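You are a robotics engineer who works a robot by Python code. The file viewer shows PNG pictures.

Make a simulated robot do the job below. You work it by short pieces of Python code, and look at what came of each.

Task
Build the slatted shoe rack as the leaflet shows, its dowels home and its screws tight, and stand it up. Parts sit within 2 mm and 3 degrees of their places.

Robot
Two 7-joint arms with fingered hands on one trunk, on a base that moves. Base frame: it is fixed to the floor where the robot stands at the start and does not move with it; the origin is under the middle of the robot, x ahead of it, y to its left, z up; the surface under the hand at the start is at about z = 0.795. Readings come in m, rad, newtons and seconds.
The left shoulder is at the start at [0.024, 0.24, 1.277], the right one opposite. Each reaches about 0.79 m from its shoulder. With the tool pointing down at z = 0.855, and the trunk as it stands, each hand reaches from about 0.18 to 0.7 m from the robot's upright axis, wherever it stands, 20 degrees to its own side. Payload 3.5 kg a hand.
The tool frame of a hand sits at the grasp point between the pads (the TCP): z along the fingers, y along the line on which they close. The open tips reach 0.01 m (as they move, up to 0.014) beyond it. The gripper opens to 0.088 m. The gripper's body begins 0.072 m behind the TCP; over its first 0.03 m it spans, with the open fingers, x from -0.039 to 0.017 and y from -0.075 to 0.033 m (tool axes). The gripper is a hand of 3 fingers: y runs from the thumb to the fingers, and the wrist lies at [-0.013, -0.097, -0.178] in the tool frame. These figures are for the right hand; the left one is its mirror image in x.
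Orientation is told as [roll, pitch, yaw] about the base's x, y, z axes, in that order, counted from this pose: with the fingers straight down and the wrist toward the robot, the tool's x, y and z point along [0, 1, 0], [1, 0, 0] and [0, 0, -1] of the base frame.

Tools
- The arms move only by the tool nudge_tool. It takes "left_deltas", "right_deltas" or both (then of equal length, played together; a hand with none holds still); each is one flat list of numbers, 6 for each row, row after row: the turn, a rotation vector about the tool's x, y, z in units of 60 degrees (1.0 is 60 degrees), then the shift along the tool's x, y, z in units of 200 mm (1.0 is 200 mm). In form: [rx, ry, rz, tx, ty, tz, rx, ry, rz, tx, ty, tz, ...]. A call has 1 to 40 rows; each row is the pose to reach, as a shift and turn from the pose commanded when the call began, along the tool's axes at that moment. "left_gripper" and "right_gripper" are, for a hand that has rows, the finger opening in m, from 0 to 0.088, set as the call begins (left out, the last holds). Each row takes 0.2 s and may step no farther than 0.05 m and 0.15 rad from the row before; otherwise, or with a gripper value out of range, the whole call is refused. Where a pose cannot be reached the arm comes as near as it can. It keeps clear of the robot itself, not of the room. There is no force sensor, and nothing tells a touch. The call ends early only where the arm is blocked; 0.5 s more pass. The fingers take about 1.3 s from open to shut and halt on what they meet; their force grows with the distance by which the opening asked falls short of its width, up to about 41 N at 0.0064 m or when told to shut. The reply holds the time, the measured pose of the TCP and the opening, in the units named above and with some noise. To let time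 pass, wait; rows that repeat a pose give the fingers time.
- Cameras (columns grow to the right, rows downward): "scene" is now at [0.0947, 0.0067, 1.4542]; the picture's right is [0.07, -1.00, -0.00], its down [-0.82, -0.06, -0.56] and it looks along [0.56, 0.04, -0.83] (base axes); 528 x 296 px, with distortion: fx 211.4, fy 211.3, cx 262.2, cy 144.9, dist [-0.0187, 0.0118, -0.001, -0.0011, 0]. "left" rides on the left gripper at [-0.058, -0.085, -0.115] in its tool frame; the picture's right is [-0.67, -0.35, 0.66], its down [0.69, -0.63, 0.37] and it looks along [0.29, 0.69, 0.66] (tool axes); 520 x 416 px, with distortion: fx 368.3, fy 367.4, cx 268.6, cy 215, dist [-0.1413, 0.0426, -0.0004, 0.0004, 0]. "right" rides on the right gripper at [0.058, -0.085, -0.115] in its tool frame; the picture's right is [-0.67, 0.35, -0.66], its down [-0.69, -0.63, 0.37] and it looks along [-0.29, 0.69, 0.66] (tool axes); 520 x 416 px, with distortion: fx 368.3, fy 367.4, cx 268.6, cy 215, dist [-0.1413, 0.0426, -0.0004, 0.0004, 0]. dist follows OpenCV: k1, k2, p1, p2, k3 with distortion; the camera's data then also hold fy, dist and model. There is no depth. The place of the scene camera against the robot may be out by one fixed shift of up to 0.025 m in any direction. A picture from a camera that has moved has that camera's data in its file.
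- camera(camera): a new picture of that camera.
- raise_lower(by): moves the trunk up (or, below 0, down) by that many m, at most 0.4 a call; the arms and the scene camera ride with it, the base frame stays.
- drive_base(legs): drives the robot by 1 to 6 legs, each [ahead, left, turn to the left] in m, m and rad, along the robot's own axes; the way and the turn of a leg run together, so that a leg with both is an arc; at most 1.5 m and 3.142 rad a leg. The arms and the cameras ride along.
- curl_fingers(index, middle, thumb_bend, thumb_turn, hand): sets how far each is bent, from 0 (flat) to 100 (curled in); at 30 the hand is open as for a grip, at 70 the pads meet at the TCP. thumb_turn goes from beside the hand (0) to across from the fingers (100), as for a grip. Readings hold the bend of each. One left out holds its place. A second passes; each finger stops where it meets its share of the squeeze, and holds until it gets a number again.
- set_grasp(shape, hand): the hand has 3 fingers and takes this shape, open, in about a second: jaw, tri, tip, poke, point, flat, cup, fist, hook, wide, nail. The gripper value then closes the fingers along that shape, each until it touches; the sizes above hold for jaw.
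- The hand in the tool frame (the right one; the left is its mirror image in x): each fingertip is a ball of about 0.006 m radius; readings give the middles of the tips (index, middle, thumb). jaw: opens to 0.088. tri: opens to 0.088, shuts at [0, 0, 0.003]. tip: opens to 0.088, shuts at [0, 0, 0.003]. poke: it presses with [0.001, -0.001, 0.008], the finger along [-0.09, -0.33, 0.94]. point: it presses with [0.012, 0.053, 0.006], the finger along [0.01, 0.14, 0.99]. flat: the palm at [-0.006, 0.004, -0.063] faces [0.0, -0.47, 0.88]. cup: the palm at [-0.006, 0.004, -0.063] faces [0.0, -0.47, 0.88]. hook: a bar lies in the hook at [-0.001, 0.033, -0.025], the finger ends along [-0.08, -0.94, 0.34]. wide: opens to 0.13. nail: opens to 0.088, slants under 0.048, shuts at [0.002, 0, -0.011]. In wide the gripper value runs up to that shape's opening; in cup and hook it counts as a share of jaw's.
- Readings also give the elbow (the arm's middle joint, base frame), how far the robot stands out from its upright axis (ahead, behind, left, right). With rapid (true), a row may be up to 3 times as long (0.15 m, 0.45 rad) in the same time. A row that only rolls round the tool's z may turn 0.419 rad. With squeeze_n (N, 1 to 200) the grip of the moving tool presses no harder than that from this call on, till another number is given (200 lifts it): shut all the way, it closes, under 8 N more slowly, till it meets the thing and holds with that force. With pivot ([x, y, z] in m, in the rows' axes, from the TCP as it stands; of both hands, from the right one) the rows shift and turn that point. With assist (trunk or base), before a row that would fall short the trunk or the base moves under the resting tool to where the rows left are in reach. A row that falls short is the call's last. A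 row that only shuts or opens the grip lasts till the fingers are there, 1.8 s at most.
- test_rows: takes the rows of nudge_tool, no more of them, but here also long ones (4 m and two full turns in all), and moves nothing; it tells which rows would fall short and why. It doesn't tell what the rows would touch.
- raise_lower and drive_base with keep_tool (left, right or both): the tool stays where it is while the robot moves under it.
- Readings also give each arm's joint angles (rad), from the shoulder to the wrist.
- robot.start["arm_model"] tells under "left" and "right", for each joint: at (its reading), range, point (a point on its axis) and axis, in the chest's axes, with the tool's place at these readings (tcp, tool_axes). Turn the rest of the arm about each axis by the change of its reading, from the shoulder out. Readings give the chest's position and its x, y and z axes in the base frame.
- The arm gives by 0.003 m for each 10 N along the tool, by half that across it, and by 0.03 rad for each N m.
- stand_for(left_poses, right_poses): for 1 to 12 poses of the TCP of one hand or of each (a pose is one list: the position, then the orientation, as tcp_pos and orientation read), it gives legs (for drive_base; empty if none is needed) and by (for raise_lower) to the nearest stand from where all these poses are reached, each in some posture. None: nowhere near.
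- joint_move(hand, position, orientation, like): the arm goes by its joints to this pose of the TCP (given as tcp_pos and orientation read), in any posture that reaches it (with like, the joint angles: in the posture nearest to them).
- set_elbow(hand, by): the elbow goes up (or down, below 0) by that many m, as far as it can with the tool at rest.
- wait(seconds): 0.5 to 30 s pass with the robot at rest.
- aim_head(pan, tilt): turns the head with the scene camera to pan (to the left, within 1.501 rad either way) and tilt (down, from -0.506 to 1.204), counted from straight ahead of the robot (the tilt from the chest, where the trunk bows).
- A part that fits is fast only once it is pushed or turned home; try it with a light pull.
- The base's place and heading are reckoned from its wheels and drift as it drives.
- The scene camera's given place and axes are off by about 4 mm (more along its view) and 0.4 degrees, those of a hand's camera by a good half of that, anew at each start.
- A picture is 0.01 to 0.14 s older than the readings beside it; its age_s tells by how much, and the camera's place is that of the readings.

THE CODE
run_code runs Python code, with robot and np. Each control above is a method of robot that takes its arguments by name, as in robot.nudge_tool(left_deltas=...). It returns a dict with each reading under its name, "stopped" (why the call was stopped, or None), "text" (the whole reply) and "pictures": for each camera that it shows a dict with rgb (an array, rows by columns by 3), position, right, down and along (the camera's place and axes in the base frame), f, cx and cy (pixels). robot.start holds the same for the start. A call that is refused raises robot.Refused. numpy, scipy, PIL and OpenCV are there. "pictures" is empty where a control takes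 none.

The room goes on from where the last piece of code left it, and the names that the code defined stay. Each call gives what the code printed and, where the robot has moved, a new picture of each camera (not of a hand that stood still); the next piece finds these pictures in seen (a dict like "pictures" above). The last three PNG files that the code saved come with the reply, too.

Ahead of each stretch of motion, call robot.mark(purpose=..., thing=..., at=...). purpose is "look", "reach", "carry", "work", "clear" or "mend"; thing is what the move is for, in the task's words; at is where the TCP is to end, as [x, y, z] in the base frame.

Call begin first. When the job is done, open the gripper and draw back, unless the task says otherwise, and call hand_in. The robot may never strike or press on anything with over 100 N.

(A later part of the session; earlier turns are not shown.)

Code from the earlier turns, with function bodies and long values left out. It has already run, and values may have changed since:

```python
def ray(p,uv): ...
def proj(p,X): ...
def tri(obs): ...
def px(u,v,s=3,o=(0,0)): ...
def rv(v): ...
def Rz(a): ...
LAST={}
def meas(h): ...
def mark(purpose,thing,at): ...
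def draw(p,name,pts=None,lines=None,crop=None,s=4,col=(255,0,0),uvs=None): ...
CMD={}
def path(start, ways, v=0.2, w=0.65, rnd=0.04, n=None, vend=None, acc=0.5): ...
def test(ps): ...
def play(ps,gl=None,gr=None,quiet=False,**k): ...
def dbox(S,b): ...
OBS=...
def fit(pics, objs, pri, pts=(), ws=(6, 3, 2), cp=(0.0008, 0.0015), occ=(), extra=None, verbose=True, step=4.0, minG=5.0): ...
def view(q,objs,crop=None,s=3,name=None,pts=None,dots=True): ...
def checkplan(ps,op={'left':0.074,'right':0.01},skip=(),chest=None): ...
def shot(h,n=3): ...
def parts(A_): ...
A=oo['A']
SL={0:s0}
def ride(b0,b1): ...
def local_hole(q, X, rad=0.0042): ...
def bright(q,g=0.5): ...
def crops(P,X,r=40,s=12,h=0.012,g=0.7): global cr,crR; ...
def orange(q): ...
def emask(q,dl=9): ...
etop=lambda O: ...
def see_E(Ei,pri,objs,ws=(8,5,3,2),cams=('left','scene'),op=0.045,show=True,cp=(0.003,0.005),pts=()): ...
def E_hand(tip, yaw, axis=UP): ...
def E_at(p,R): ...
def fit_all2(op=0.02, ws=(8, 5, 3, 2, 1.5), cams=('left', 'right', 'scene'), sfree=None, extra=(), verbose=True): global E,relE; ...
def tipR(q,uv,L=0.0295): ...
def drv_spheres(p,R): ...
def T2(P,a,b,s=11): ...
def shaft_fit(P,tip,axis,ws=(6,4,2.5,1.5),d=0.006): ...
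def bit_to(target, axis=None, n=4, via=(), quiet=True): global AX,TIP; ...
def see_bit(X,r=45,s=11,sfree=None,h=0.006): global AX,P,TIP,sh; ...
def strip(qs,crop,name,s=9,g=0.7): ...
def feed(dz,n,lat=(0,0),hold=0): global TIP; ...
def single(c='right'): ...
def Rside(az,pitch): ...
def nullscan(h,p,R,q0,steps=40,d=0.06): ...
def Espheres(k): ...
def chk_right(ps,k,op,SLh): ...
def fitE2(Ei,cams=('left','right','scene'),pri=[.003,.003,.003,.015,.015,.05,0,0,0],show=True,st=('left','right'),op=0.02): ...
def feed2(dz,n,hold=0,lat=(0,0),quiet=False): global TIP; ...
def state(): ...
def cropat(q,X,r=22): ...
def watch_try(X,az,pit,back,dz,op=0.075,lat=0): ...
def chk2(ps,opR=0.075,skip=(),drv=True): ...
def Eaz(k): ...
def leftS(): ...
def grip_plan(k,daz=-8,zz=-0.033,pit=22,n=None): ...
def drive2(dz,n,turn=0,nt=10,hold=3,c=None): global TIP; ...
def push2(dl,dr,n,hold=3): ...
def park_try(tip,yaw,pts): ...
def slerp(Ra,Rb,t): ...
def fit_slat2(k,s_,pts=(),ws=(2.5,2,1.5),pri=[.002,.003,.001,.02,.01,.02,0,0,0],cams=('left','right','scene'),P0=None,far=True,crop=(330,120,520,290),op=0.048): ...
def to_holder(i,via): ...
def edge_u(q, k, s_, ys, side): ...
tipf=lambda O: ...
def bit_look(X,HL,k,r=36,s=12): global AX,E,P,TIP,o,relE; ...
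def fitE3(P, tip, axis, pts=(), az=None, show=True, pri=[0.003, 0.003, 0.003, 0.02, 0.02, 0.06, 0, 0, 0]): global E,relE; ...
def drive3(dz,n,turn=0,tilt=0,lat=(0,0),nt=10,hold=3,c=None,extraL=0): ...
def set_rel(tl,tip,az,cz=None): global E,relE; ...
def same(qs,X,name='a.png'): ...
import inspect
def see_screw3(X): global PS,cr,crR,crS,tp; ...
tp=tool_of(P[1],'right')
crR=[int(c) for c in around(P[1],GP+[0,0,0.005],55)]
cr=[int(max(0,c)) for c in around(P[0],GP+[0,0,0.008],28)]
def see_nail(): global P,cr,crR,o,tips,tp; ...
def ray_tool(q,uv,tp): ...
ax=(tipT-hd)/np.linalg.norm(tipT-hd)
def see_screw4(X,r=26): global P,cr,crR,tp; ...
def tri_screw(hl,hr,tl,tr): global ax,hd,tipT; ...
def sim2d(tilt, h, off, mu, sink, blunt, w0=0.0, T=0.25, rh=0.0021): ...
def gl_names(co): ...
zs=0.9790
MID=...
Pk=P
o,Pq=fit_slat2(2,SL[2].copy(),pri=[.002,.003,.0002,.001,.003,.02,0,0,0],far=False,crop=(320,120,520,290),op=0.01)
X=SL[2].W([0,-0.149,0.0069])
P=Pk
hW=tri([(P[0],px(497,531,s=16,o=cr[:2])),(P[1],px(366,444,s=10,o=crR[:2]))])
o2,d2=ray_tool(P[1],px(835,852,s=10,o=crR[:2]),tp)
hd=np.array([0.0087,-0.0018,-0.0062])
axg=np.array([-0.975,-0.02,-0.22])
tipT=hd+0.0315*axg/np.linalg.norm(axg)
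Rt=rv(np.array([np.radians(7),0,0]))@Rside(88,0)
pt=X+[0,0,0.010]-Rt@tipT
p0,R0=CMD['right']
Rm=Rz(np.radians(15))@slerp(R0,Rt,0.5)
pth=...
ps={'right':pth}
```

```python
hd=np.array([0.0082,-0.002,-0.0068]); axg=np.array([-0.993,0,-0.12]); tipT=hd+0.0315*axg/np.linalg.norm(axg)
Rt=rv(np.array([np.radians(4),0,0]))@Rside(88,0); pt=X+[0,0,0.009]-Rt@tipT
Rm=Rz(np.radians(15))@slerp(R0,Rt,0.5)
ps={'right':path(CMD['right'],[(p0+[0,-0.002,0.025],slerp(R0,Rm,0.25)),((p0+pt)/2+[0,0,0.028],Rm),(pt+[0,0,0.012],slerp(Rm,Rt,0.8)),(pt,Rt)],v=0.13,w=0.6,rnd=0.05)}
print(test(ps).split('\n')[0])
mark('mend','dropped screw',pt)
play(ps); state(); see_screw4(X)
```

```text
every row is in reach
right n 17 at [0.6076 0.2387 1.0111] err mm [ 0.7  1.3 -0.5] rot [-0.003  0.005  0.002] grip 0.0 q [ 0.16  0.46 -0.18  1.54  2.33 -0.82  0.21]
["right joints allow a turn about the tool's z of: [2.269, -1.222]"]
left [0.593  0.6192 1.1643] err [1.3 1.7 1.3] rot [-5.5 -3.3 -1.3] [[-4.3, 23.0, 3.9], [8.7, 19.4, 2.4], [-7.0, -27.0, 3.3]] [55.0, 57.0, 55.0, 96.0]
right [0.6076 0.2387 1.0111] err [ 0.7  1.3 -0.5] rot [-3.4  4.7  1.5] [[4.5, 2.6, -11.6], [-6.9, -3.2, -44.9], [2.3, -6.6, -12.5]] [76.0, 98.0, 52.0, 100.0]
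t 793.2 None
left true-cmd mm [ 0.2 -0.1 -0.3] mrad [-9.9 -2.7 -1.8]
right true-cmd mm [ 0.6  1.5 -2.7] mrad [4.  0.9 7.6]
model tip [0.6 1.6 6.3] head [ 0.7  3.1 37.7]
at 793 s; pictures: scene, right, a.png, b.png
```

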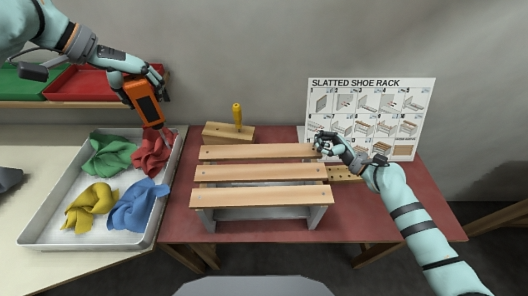

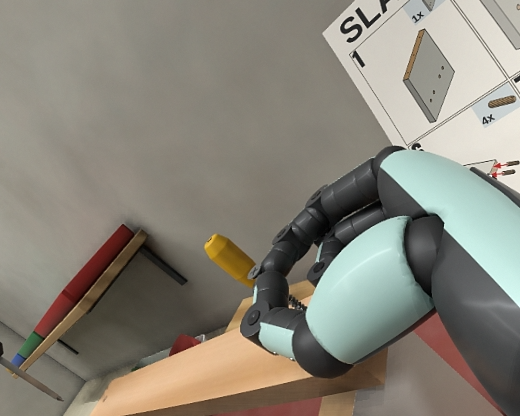

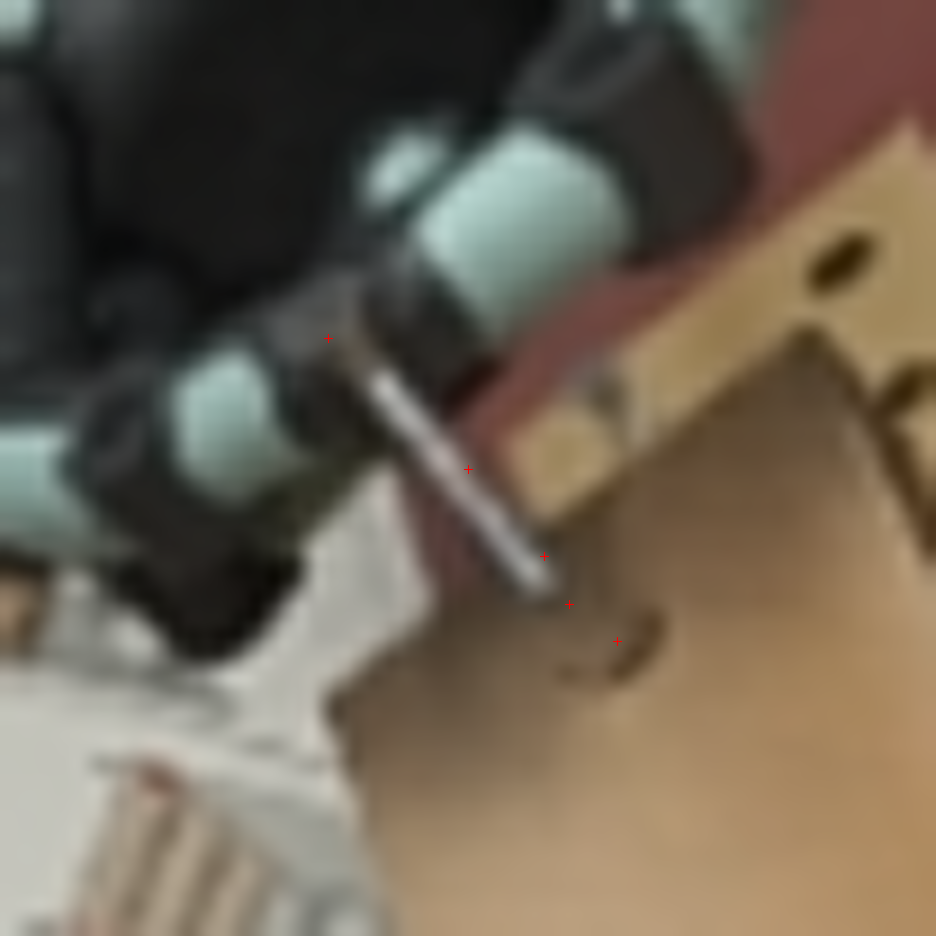

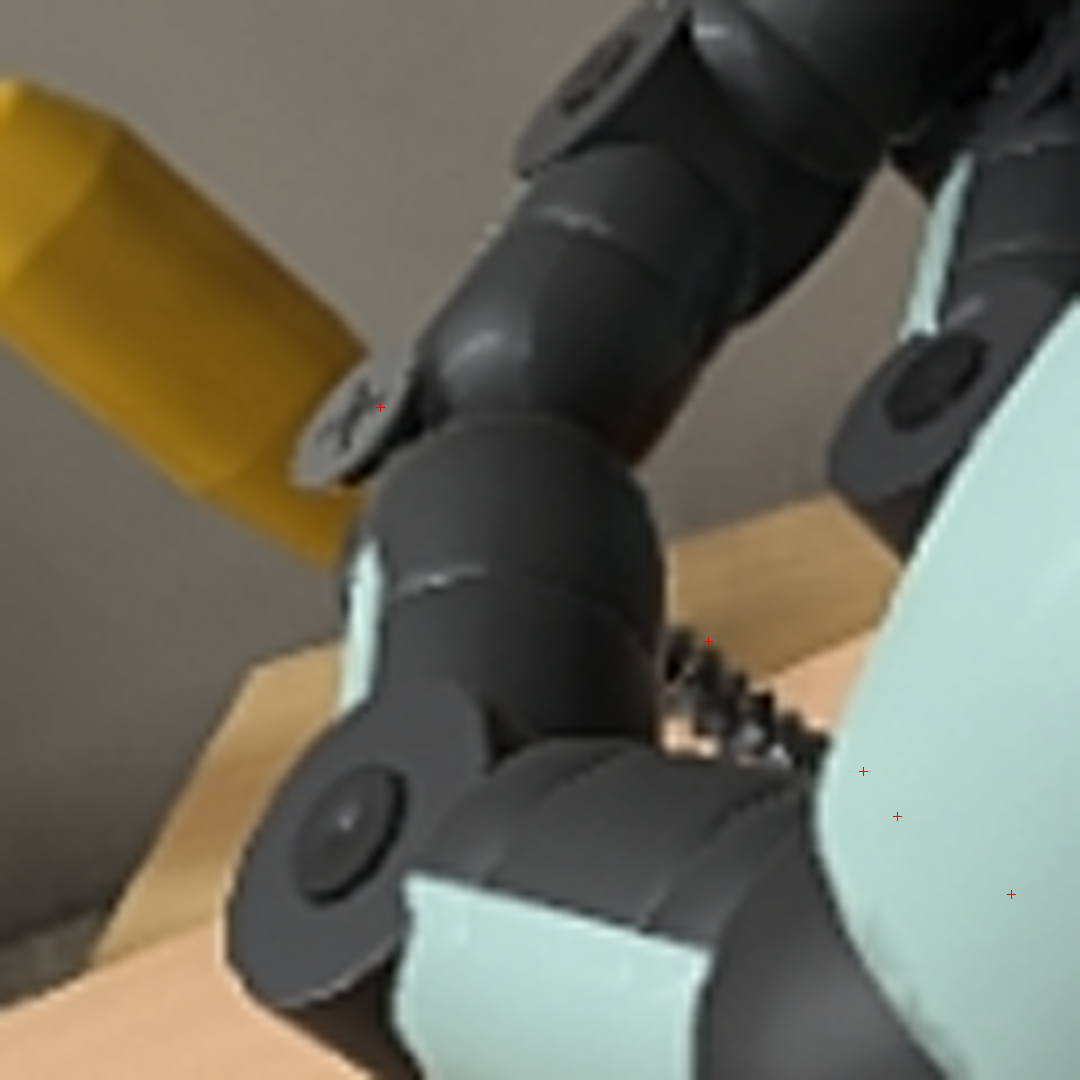

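```python
def line_screw(hl,sl_,hr,sr,Ls=0.0315):
    global hd,tipT,ax
    a0=ray(P[0],px(*hl,s=18,o=cr[:2]))[0]; a1=ray(P[0],px(*sl_,s=18,o=cr[:2]))[0]
    b0=ray(P[1],px(*hr,s=9,o=crR[:2]))[0]; b1=ray(P[1],px(*sr,s=9,o=crR[:2]))[0]
    H=tri([(P[0],px(*hl,s=18,o=cr[:2])),(P[1],px(*hr,s=9,o=crR[:2]))])
    d_=np.cross(np.cross(a0,a1),np.cross(b0,b1)); d_=d_/np.linalg.norm(d_)*-np.sign(d_[2])
    T_=H[0]+d_*Ls; hd=(H[0]-tp[0])@tp[1]; tipT=(T_-tp[0])@tp[1]; ax=d_@tp[1]
    print('head',((H[0]-X)*1e3).round(1),H[1],'tip',((T_-X)*1e3).round(1),'axis',d_.round(3),'tool head',(hd*1e3).round(1),'tip',(tipT*1e3).round(1))
    print('left px of tip-3mm',((proj(P[0],(T_-d_*0.003)[None])[0]-cr[:2]+0.5)*18).round(0))
    return H[0],T_
H_,T_=line_screw((315,322),(538,584),(353,422),(790,750))
view(P[1],{**parts(A),**{s_.name:s_ for s_ in SL.values()}},crop=(80,260,400,416),s=4,name='c.png')
print((tp[0]-meas('right')[0])*1e3)
```

```text
head [ 0.1  3.4 39. ] [0.0008, 0.0008] tip [0.8 1.8 7.5] axis [ 0.022 -0.05  -0.999] tool head [ 9.4 -2.7 -6.4] tip [-21.8  -1.8 -10.3]
left px of tip-3mm [537. 572.]
[-0.1603  0.2512 -2.2316]
at 793 s; pictures: c.png
```

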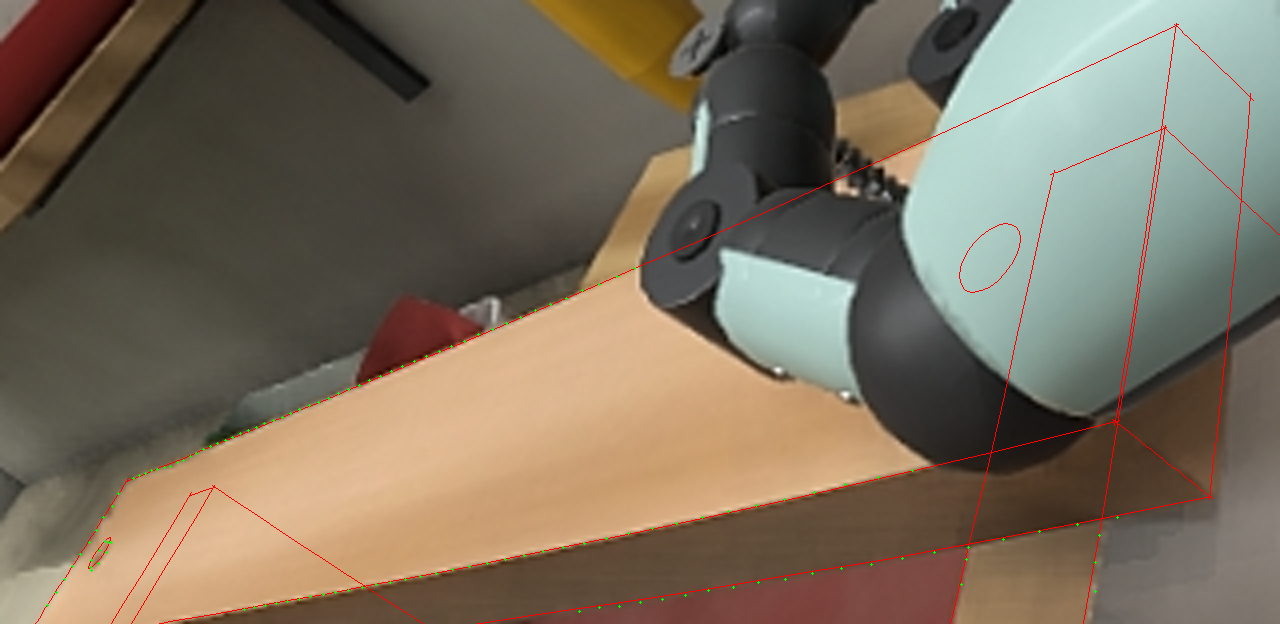

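```python
qr=shot('right',8)
qb=dict(qr); qb['rgb']=np.clip(255*(qr['rgb']/170.)**0.9,0,255).astype(np.uint8)
for a_ in('position','right','down','along'): qb[a_]=P[1][a_]
cn=SL[2].W([-0.024,-0.1702,-0.0069]); draw(qb,'a.png',crop=(305,335,405,416),s=12,pts=[cn,SL[2].W([-0.024,-0.1702,0.0069])])
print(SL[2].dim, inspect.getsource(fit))
```

```text
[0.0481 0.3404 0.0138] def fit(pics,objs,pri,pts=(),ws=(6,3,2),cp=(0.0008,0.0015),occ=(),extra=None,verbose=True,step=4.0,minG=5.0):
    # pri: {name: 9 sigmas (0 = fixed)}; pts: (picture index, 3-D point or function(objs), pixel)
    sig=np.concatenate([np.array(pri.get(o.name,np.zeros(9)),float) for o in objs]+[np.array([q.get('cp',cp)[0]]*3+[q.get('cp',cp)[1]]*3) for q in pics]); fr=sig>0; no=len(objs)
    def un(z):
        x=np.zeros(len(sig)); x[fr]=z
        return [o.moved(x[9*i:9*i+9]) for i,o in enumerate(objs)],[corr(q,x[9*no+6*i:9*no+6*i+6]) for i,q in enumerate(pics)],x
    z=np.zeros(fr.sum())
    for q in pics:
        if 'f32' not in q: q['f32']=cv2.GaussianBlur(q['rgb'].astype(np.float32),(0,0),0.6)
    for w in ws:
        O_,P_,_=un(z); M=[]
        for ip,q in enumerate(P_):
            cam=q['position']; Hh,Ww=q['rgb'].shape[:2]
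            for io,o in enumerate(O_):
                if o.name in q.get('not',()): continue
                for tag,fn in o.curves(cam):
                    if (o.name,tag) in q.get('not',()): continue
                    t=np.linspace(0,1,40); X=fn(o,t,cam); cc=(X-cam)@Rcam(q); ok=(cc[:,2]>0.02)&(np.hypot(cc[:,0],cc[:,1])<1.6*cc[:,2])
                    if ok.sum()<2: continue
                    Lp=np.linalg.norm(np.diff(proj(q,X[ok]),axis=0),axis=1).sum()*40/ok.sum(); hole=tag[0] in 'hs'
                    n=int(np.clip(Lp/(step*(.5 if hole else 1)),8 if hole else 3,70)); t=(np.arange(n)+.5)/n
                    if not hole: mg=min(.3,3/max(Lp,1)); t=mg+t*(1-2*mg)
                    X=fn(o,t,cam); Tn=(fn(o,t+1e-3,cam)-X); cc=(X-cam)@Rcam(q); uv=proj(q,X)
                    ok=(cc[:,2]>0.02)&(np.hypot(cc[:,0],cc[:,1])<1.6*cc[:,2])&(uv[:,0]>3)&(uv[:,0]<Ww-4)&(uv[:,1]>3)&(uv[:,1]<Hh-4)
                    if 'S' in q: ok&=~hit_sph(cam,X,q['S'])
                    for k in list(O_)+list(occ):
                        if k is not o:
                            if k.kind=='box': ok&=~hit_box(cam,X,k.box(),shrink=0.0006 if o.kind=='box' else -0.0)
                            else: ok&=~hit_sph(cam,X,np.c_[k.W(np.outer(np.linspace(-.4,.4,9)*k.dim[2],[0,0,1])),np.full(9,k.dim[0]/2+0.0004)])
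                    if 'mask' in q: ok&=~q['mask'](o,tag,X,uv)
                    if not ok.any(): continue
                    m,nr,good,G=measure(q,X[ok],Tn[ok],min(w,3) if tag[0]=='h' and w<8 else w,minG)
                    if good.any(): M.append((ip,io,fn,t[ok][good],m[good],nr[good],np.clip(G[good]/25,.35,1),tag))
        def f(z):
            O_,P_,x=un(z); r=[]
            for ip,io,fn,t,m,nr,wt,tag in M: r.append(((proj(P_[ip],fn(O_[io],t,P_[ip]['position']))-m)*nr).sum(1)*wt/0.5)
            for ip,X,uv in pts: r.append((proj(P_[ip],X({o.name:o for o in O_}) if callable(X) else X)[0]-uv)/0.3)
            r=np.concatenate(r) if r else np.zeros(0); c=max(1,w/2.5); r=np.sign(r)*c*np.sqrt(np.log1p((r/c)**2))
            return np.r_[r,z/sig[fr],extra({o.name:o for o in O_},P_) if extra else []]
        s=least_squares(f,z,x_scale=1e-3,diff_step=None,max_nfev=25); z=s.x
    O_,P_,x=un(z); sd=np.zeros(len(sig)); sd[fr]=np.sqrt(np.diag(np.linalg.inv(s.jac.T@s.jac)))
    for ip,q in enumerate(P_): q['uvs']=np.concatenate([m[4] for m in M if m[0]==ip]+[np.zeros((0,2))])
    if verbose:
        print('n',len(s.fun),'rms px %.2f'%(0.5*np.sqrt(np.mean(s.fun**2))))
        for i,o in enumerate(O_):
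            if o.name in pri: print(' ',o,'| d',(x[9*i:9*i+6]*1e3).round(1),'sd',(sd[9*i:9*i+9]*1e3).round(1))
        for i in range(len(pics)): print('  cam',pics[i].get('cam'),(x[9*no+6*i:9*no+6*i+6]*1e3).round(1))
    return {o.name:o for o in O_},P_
at 793 s; pictures: a.png
```

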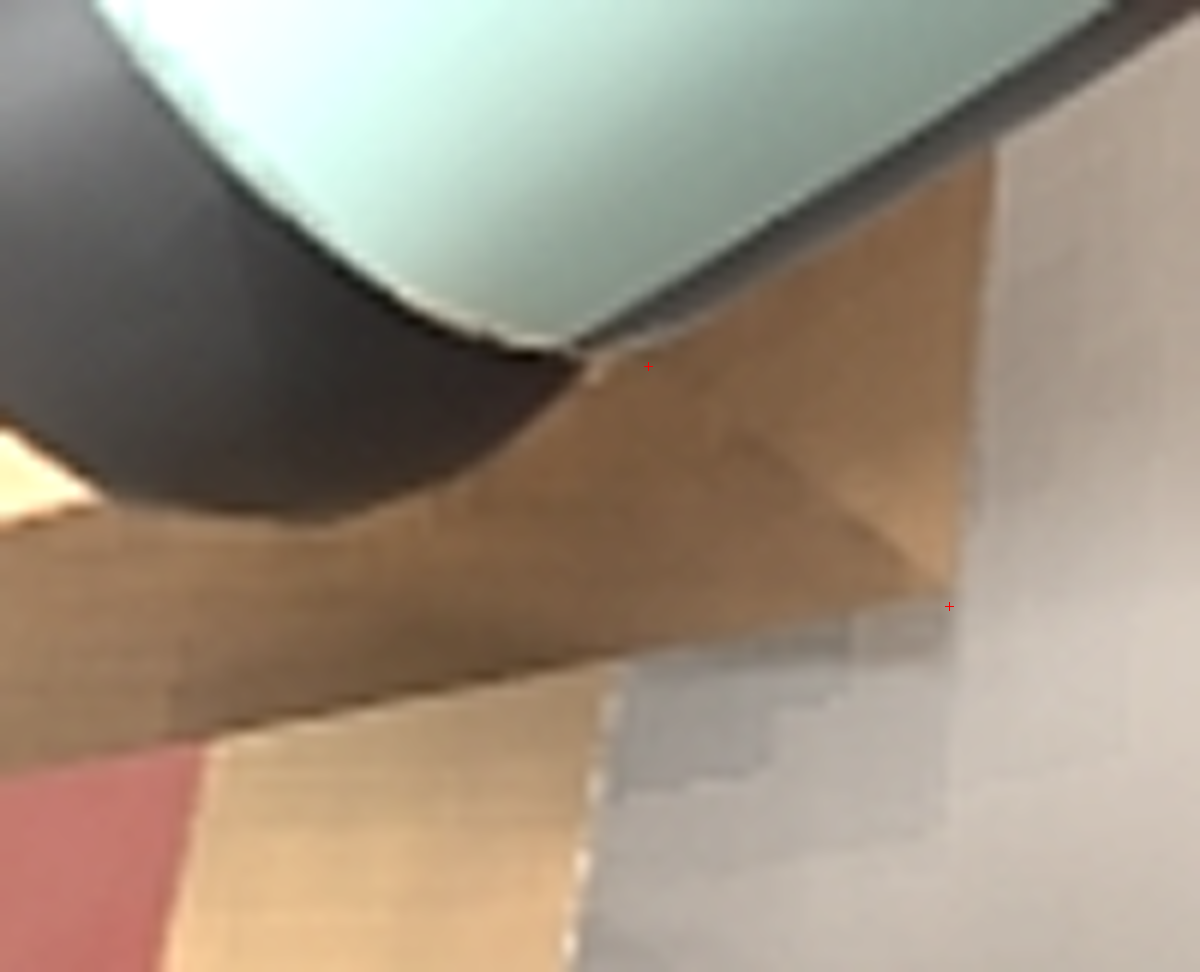

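```python
p0,R0=CMD['right']; dv=np.array([-0.00075,-0.0018,-0.0063])
play({'right':[(p0+dv*[1,1,0.5],R0),(p0+dv,R0)]})
see_screw4(X)
```

```text
right n 2 at [0.6065 0.2378 1.0057] err mm [-0.2  0.7  3.1] rot [-0.003  0.005  0.002] grip 0.0 q [ 0.15  0.45 -0.18  1.52  2.34 -0.83  0.19]
["right joints allow a turn about the tool's z of: [2.269, -1.222]"]
left true-cmd mm [ 0.  -0.  -0.1] mrad [-10.   -2.7  -1.8]
right true-cmd mm [0.4 0.3 0.6] mrad [ 4.  -0.1  6.9]
model tip [0.4 0.3 1.9] head [-0.3  1.9 33.3]
at 794 s; pictures: scene, right, a.png, b.png
```

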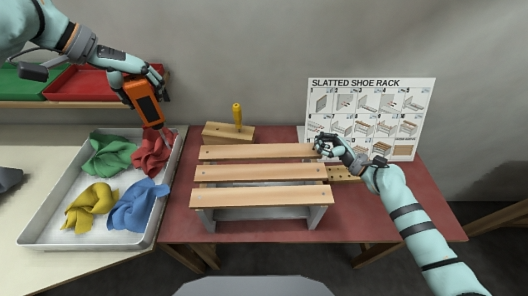

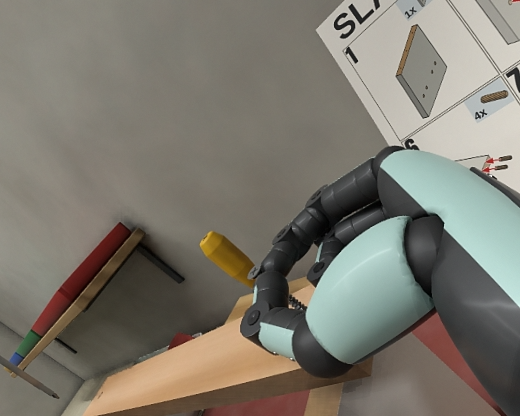

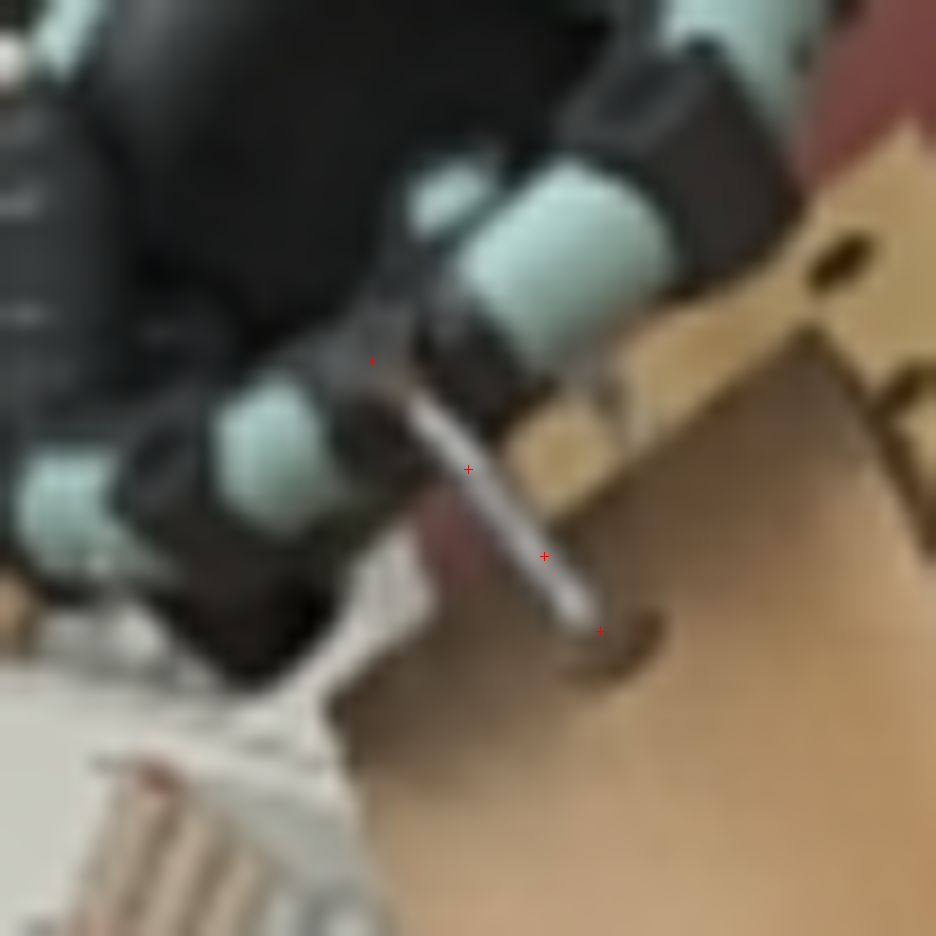

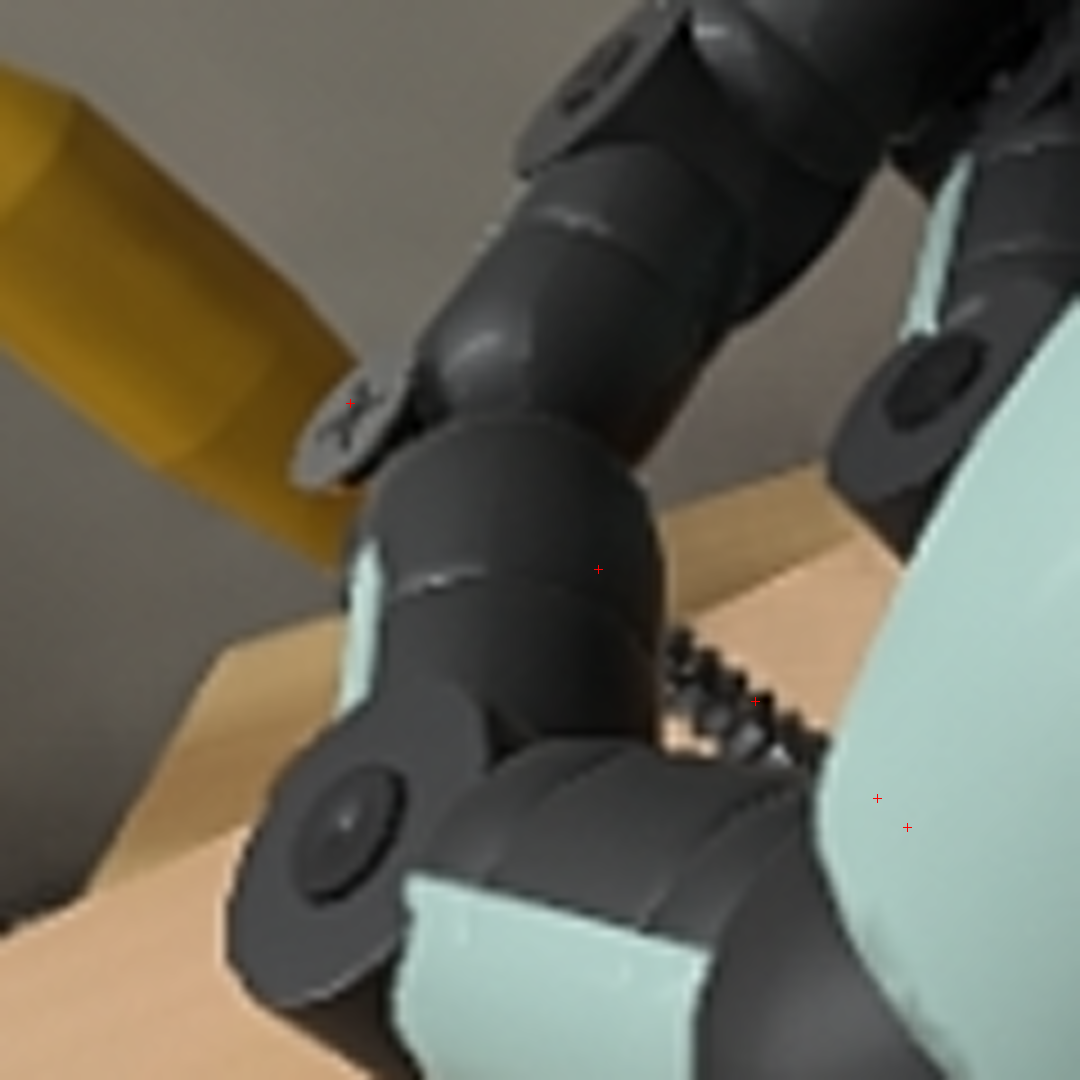

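```python
p0,R0=CMD['right']; dv=np.array([-0.0002,-0.0005,-0.0072])
play({'right':[(p0+dv*[1,0.6,0.35],R0),(p0+dv*[1,0.8,0.7],R0),(p0+dv,R0)]})
see_screw4(X); state()
```

```text
right n 3 at [0.607  0.2363 0.9974] err mm [ 0.2 -0.6  1.4] rot [-0.005  0.005  0.002] grip 0.0 q [ 0.15  0.44 -0.17  1.49  2.36 -0.86  0.17]
["right joints allow a turn about the tool's z of: [2.269, -1.222]"]
left true-cmd mm [ 0.2 -0.1  0.1] mrad [-9.7 -1.8 -1.8]
right true-cmd mm [-1.  -1.2  0.9] mrad [-1.6  5.4  3.2]
model tip [-0.9 -1.6 -4.3] head [-1.5  0.2 27.1]
left [0.593  0.6191 1.1643] err [0.9 1.8 1.6] rot [-6.4 -3.7 -1.3] [[-4.3, 23.0, 3.9], [8.7, 19.4, 2.4], [-7.0, -27.0, 3.3]] [55.0, 57.0, 55.0, 96.0]
right [0.607  0.2363 0.9974] err [1.2 0.7 0.4] rot [-5.4  4.8  1.5] [[4.5, 2.6, -11.6], [-6.9, -3.2, -44.9], [2.3, -6.6, -12.5]] [76.0, 98.0, 52.0, 100.0]
t 794.8 None
at 795 s; pictures: scene, right, a.png, b.png
```

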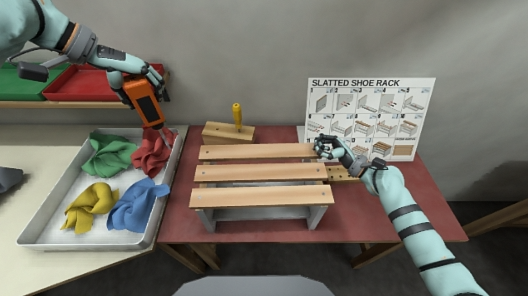

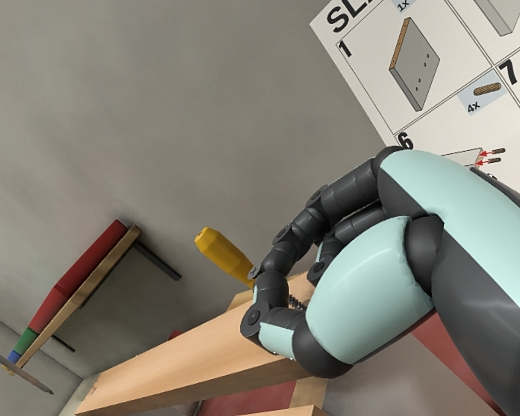

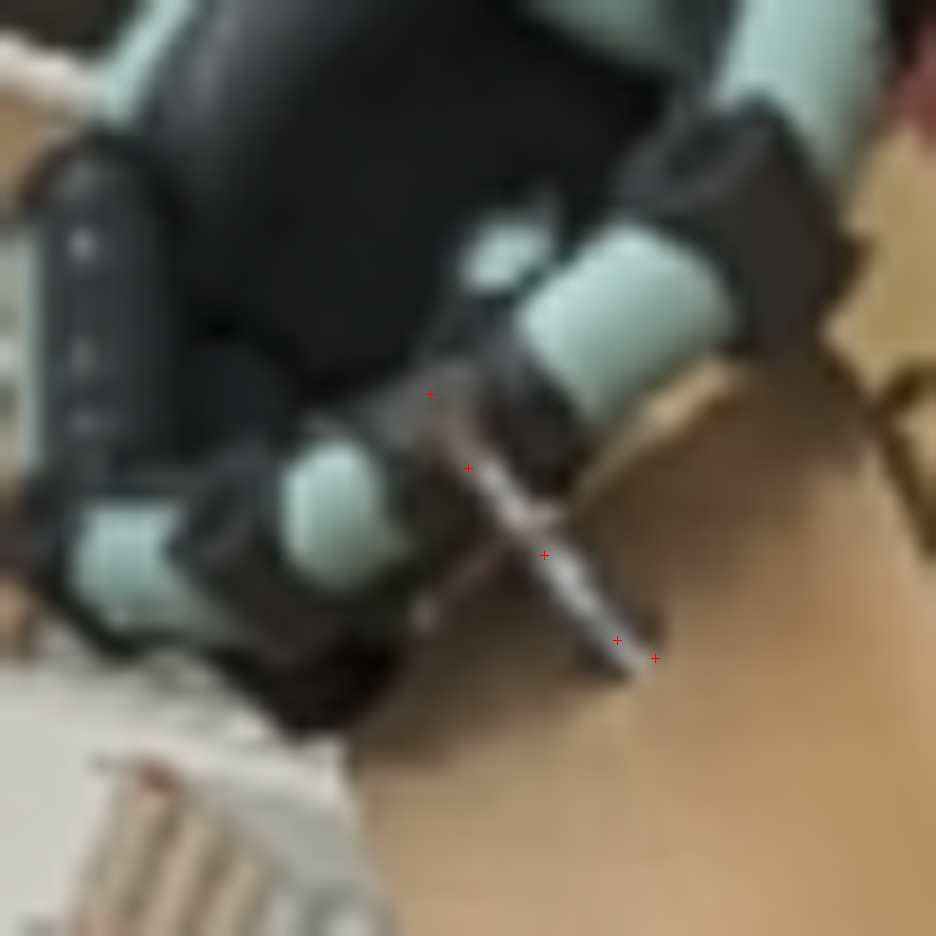

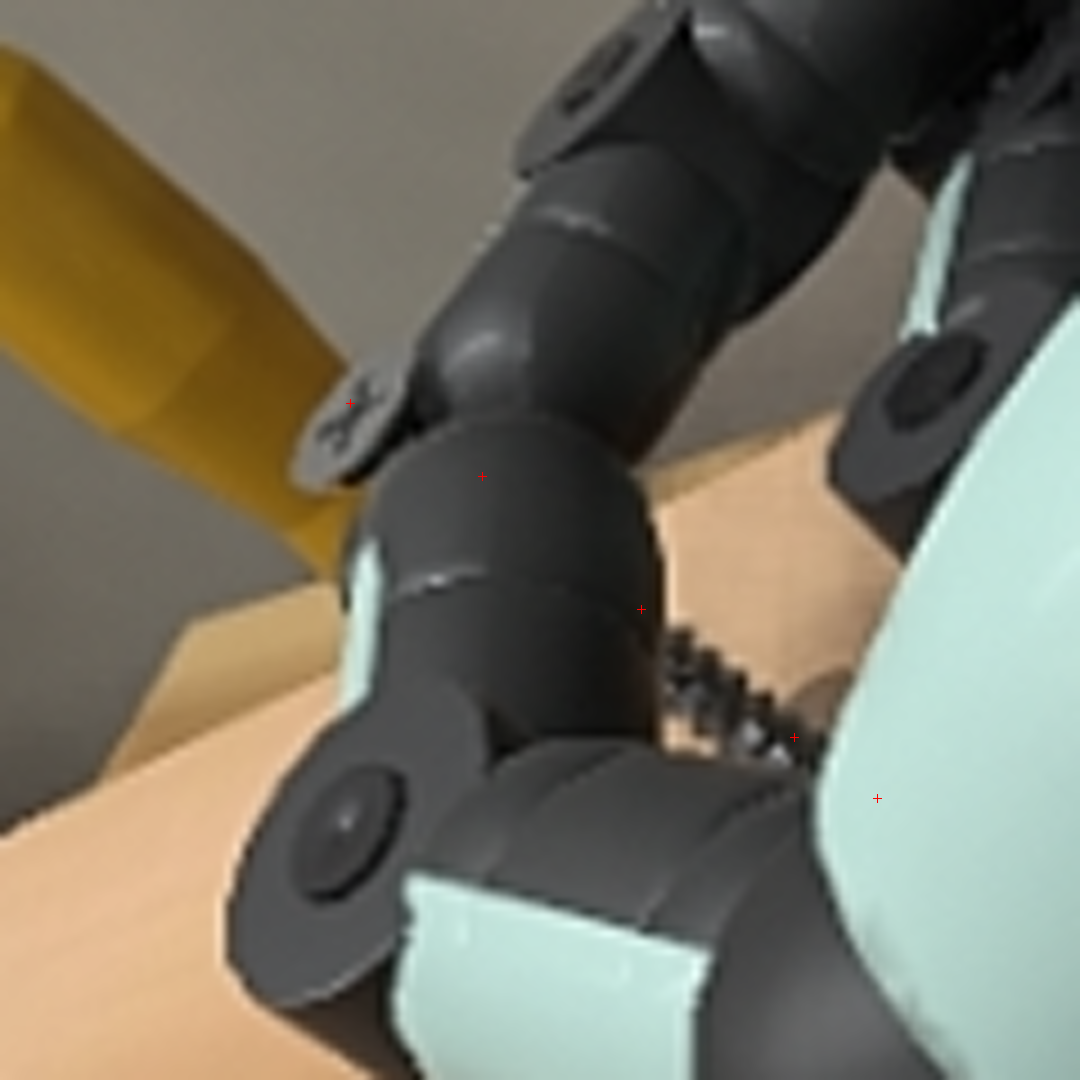

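```python
p0,R0=CMD['right']
play({'right':[(p0+[0.0002,0,-0.002],R0)]})
see_screw4(X); state()
```

```text
right n 1 at [0.6062 0.2364 0.9956] err mm [0.2 0.8 0.6] rot [-0.004  0.004  0.001] grip 0.0 q [ 0.15  0.44 -0.17  1.48  2.36 -0.86  0.16]
["right joints allow a turn about the tool's z of: [2.269, -1.222]"]
left true-cmd mm [-0.4  0.1  0.1] mrad [-9.8 -2.6 -1.6]
right true-cmd mm [0.2 1.  0.1] mrad [-2.3  1.8  1.7]
model tip [-0.5 -0.6 -6.3] head [-1.2  1.2 25.2]
left [0.5927 0.6191 1.1644] err [1.  1.8 1.6] rot [-6.4 -3.7 -1.3] [[-4.3, 23.0, 3.9], [8.7, 19.4, 2.4], [-7.0, -27.0, 3.3]] [55.0, 57.0, 55.0, 96.0]
right [0.6062 0.2364 0.9956] err [ 0.  -0.2  0.6] rot [-4.4  3.7  0.5] [[4.5, 2.6, -11.6], [-6.9, -3.2, -44.9], [2.3, -6.6, -12.5]] [76.0, 98.0, 52.0, 100.0]
t 795.3 None
at 795 s; pictures: scene, a.png, b.png
```

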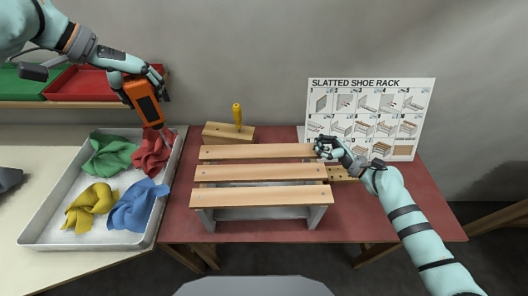

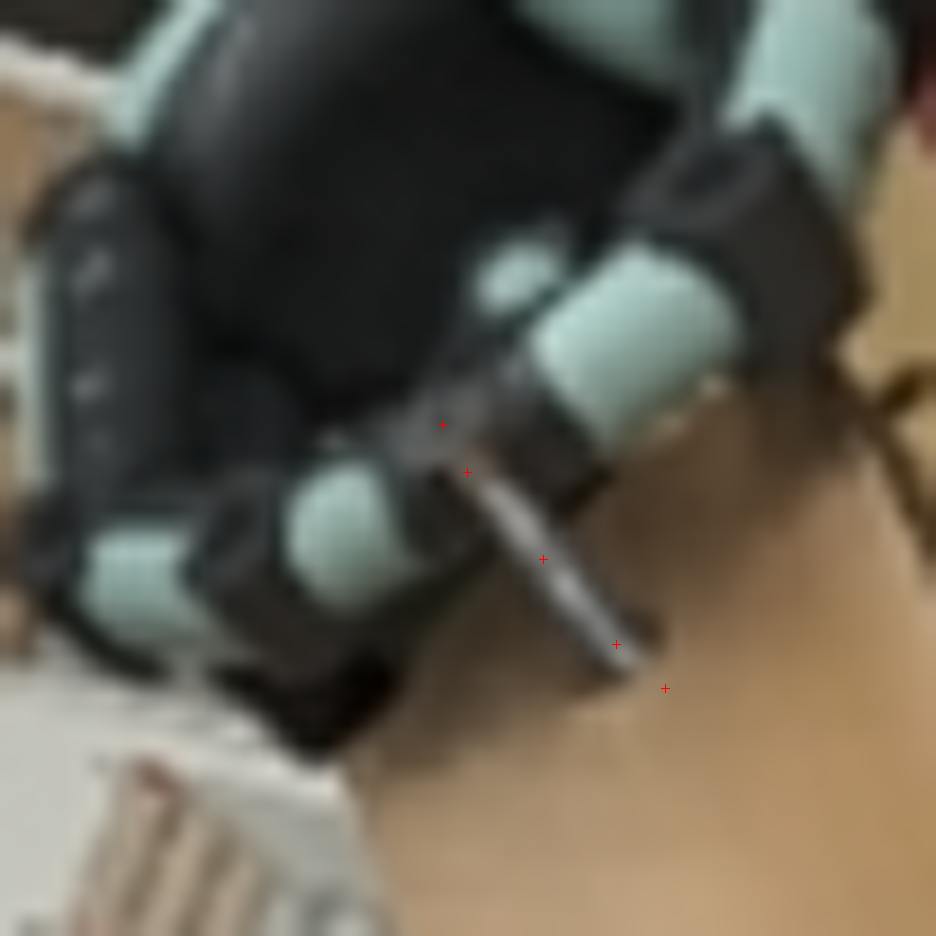

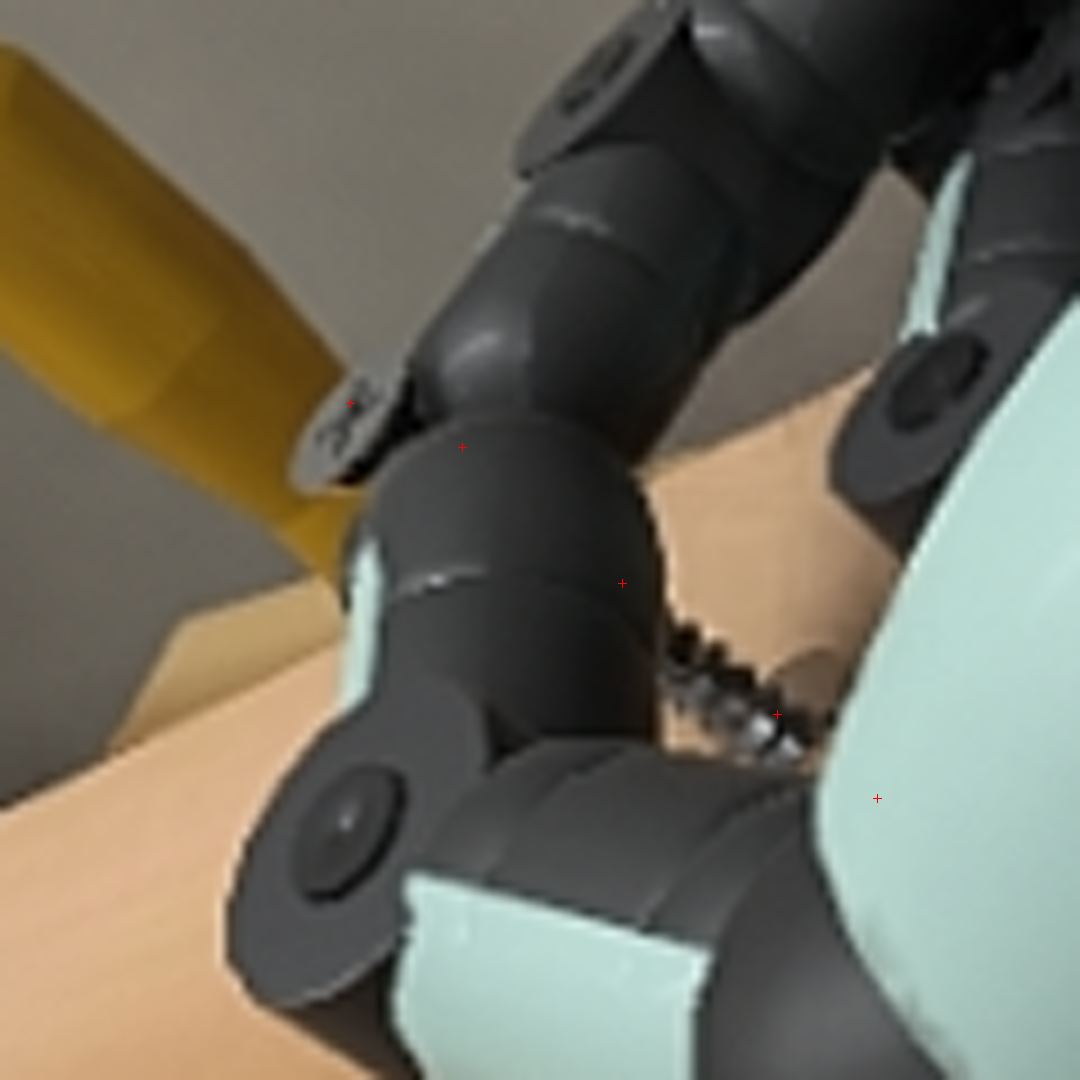

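```python
play({'right':[CMD['right']]},gr=0.022)
see_screw4(X); state()
```

```text
right n 1 at [0.6064 0.2361 0.9954] err mm [ 0.2 -0.5  0.4] rot [-0.006  0.003  0.002] grip 0.0231 q [ 0.15  0.44 -0.17  1.48  2.36 -0.86  0.16]
["right joints allow a turn about the tool's z of: [2.269, -1.222]"]
left true-cmd mm [ 0.4 -0.  -0.3] mrad [-10.1  -2.2  -2.2]
right true-cmd mm [ 0.6 -1.3 -1.4] mrad [3.3 4.5 8. ]
model tip [ 0.1 -1.8 -7.7] head [-0.5 -0.2 23.8]
left [0.5929 0.6193 1.1642] err [0.8 1.9 1.6] rot [-6.4 -3.7 -1.3] [[-4.3, 23.0, 3.9], [8.7, 19.4, 2.4], [-7.0, -27.0, 3.3]] [55.0, 57.0, 55.0, 96.0]
right [0.6064 0.2361 0.9954] err [-0.4  0.8  1.8] rot [-6.5  2.8  1.5] [[2.5, 16.8, -10.0], [-7.2, -2.8, -38.0], [0.9, -18.4, -12.3]] [71.0, 92.0, 50.0, 100.0]
t 796.8 None
at 798 s; pictures: scene, right, a.png, b.png
```

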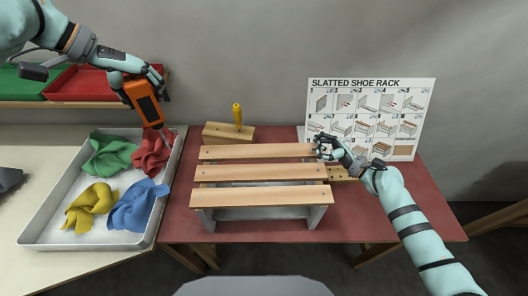

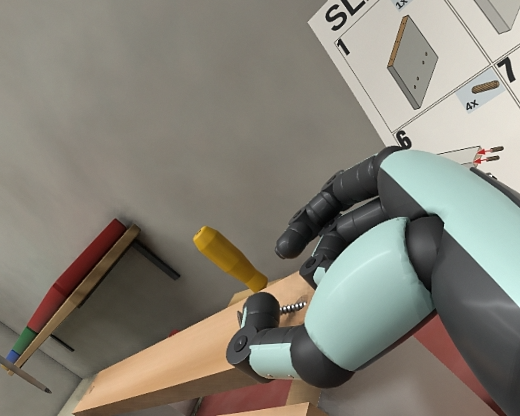

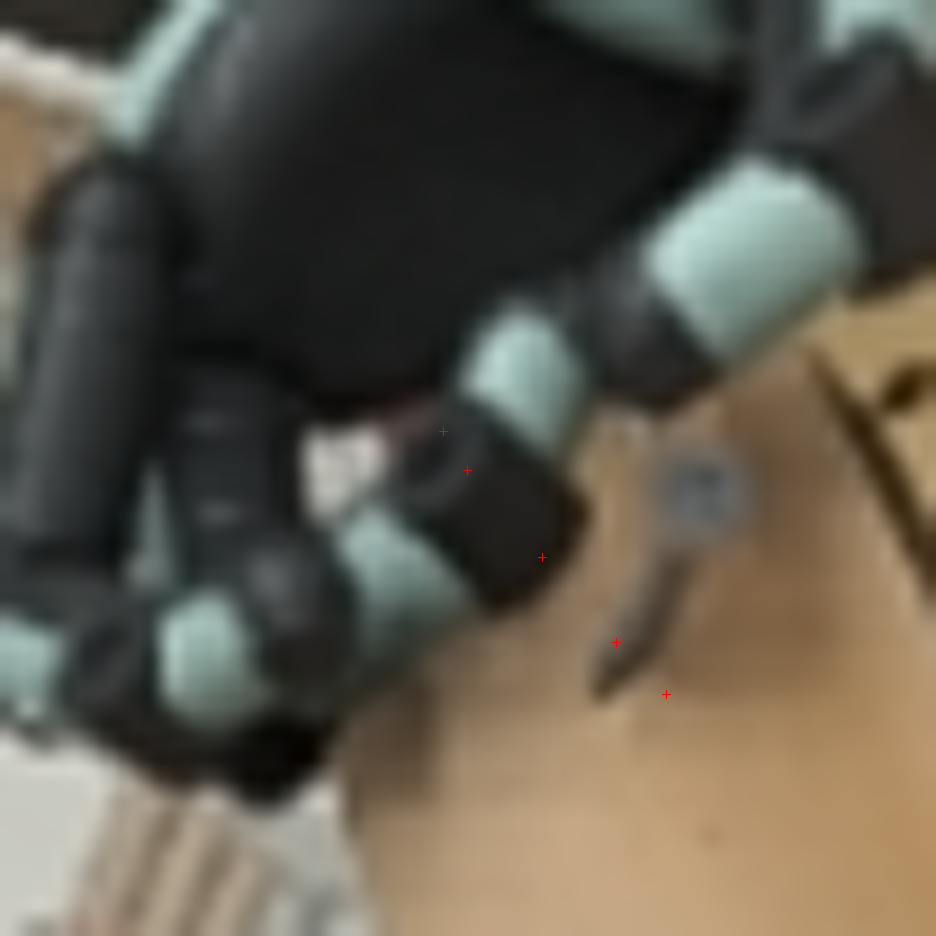

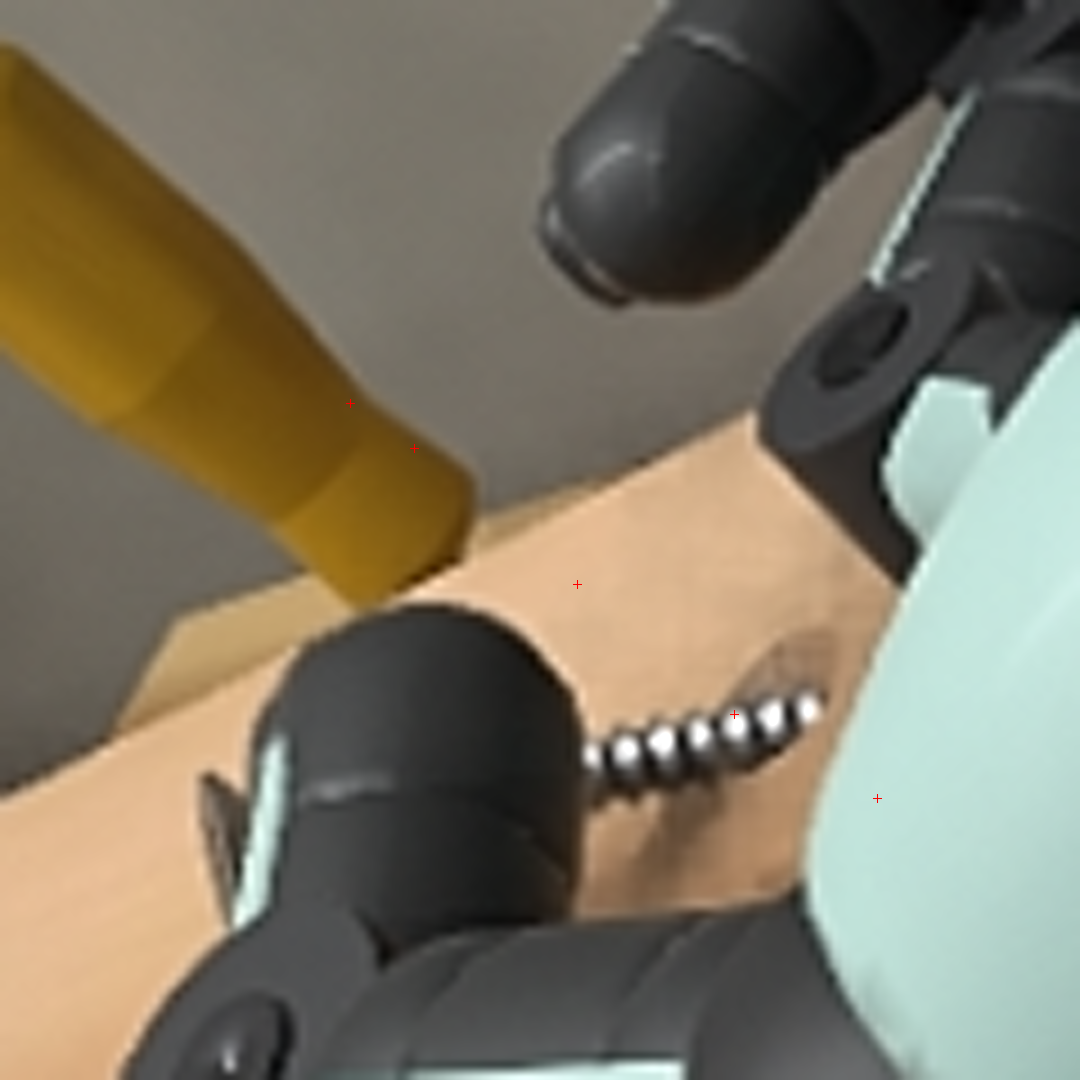

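```python
see_screw4(X); print(LAST['clock'])
r_=robot.camera(camera='right'); print(r_['text'][:200])
```

```text
left true-cmd mm [-0.  0. -0.] mrad [-10.   -2.2  -2.2]
right true-cmd mm [ 0.  0. -0.] mrad [3.3 4.4 8. ]
model tip [ 0.1 -1.8 -7.7] head [-0.5 -0.2 23.7]
796.8
taken
at 798 s; pictures: a.png, b.png
```

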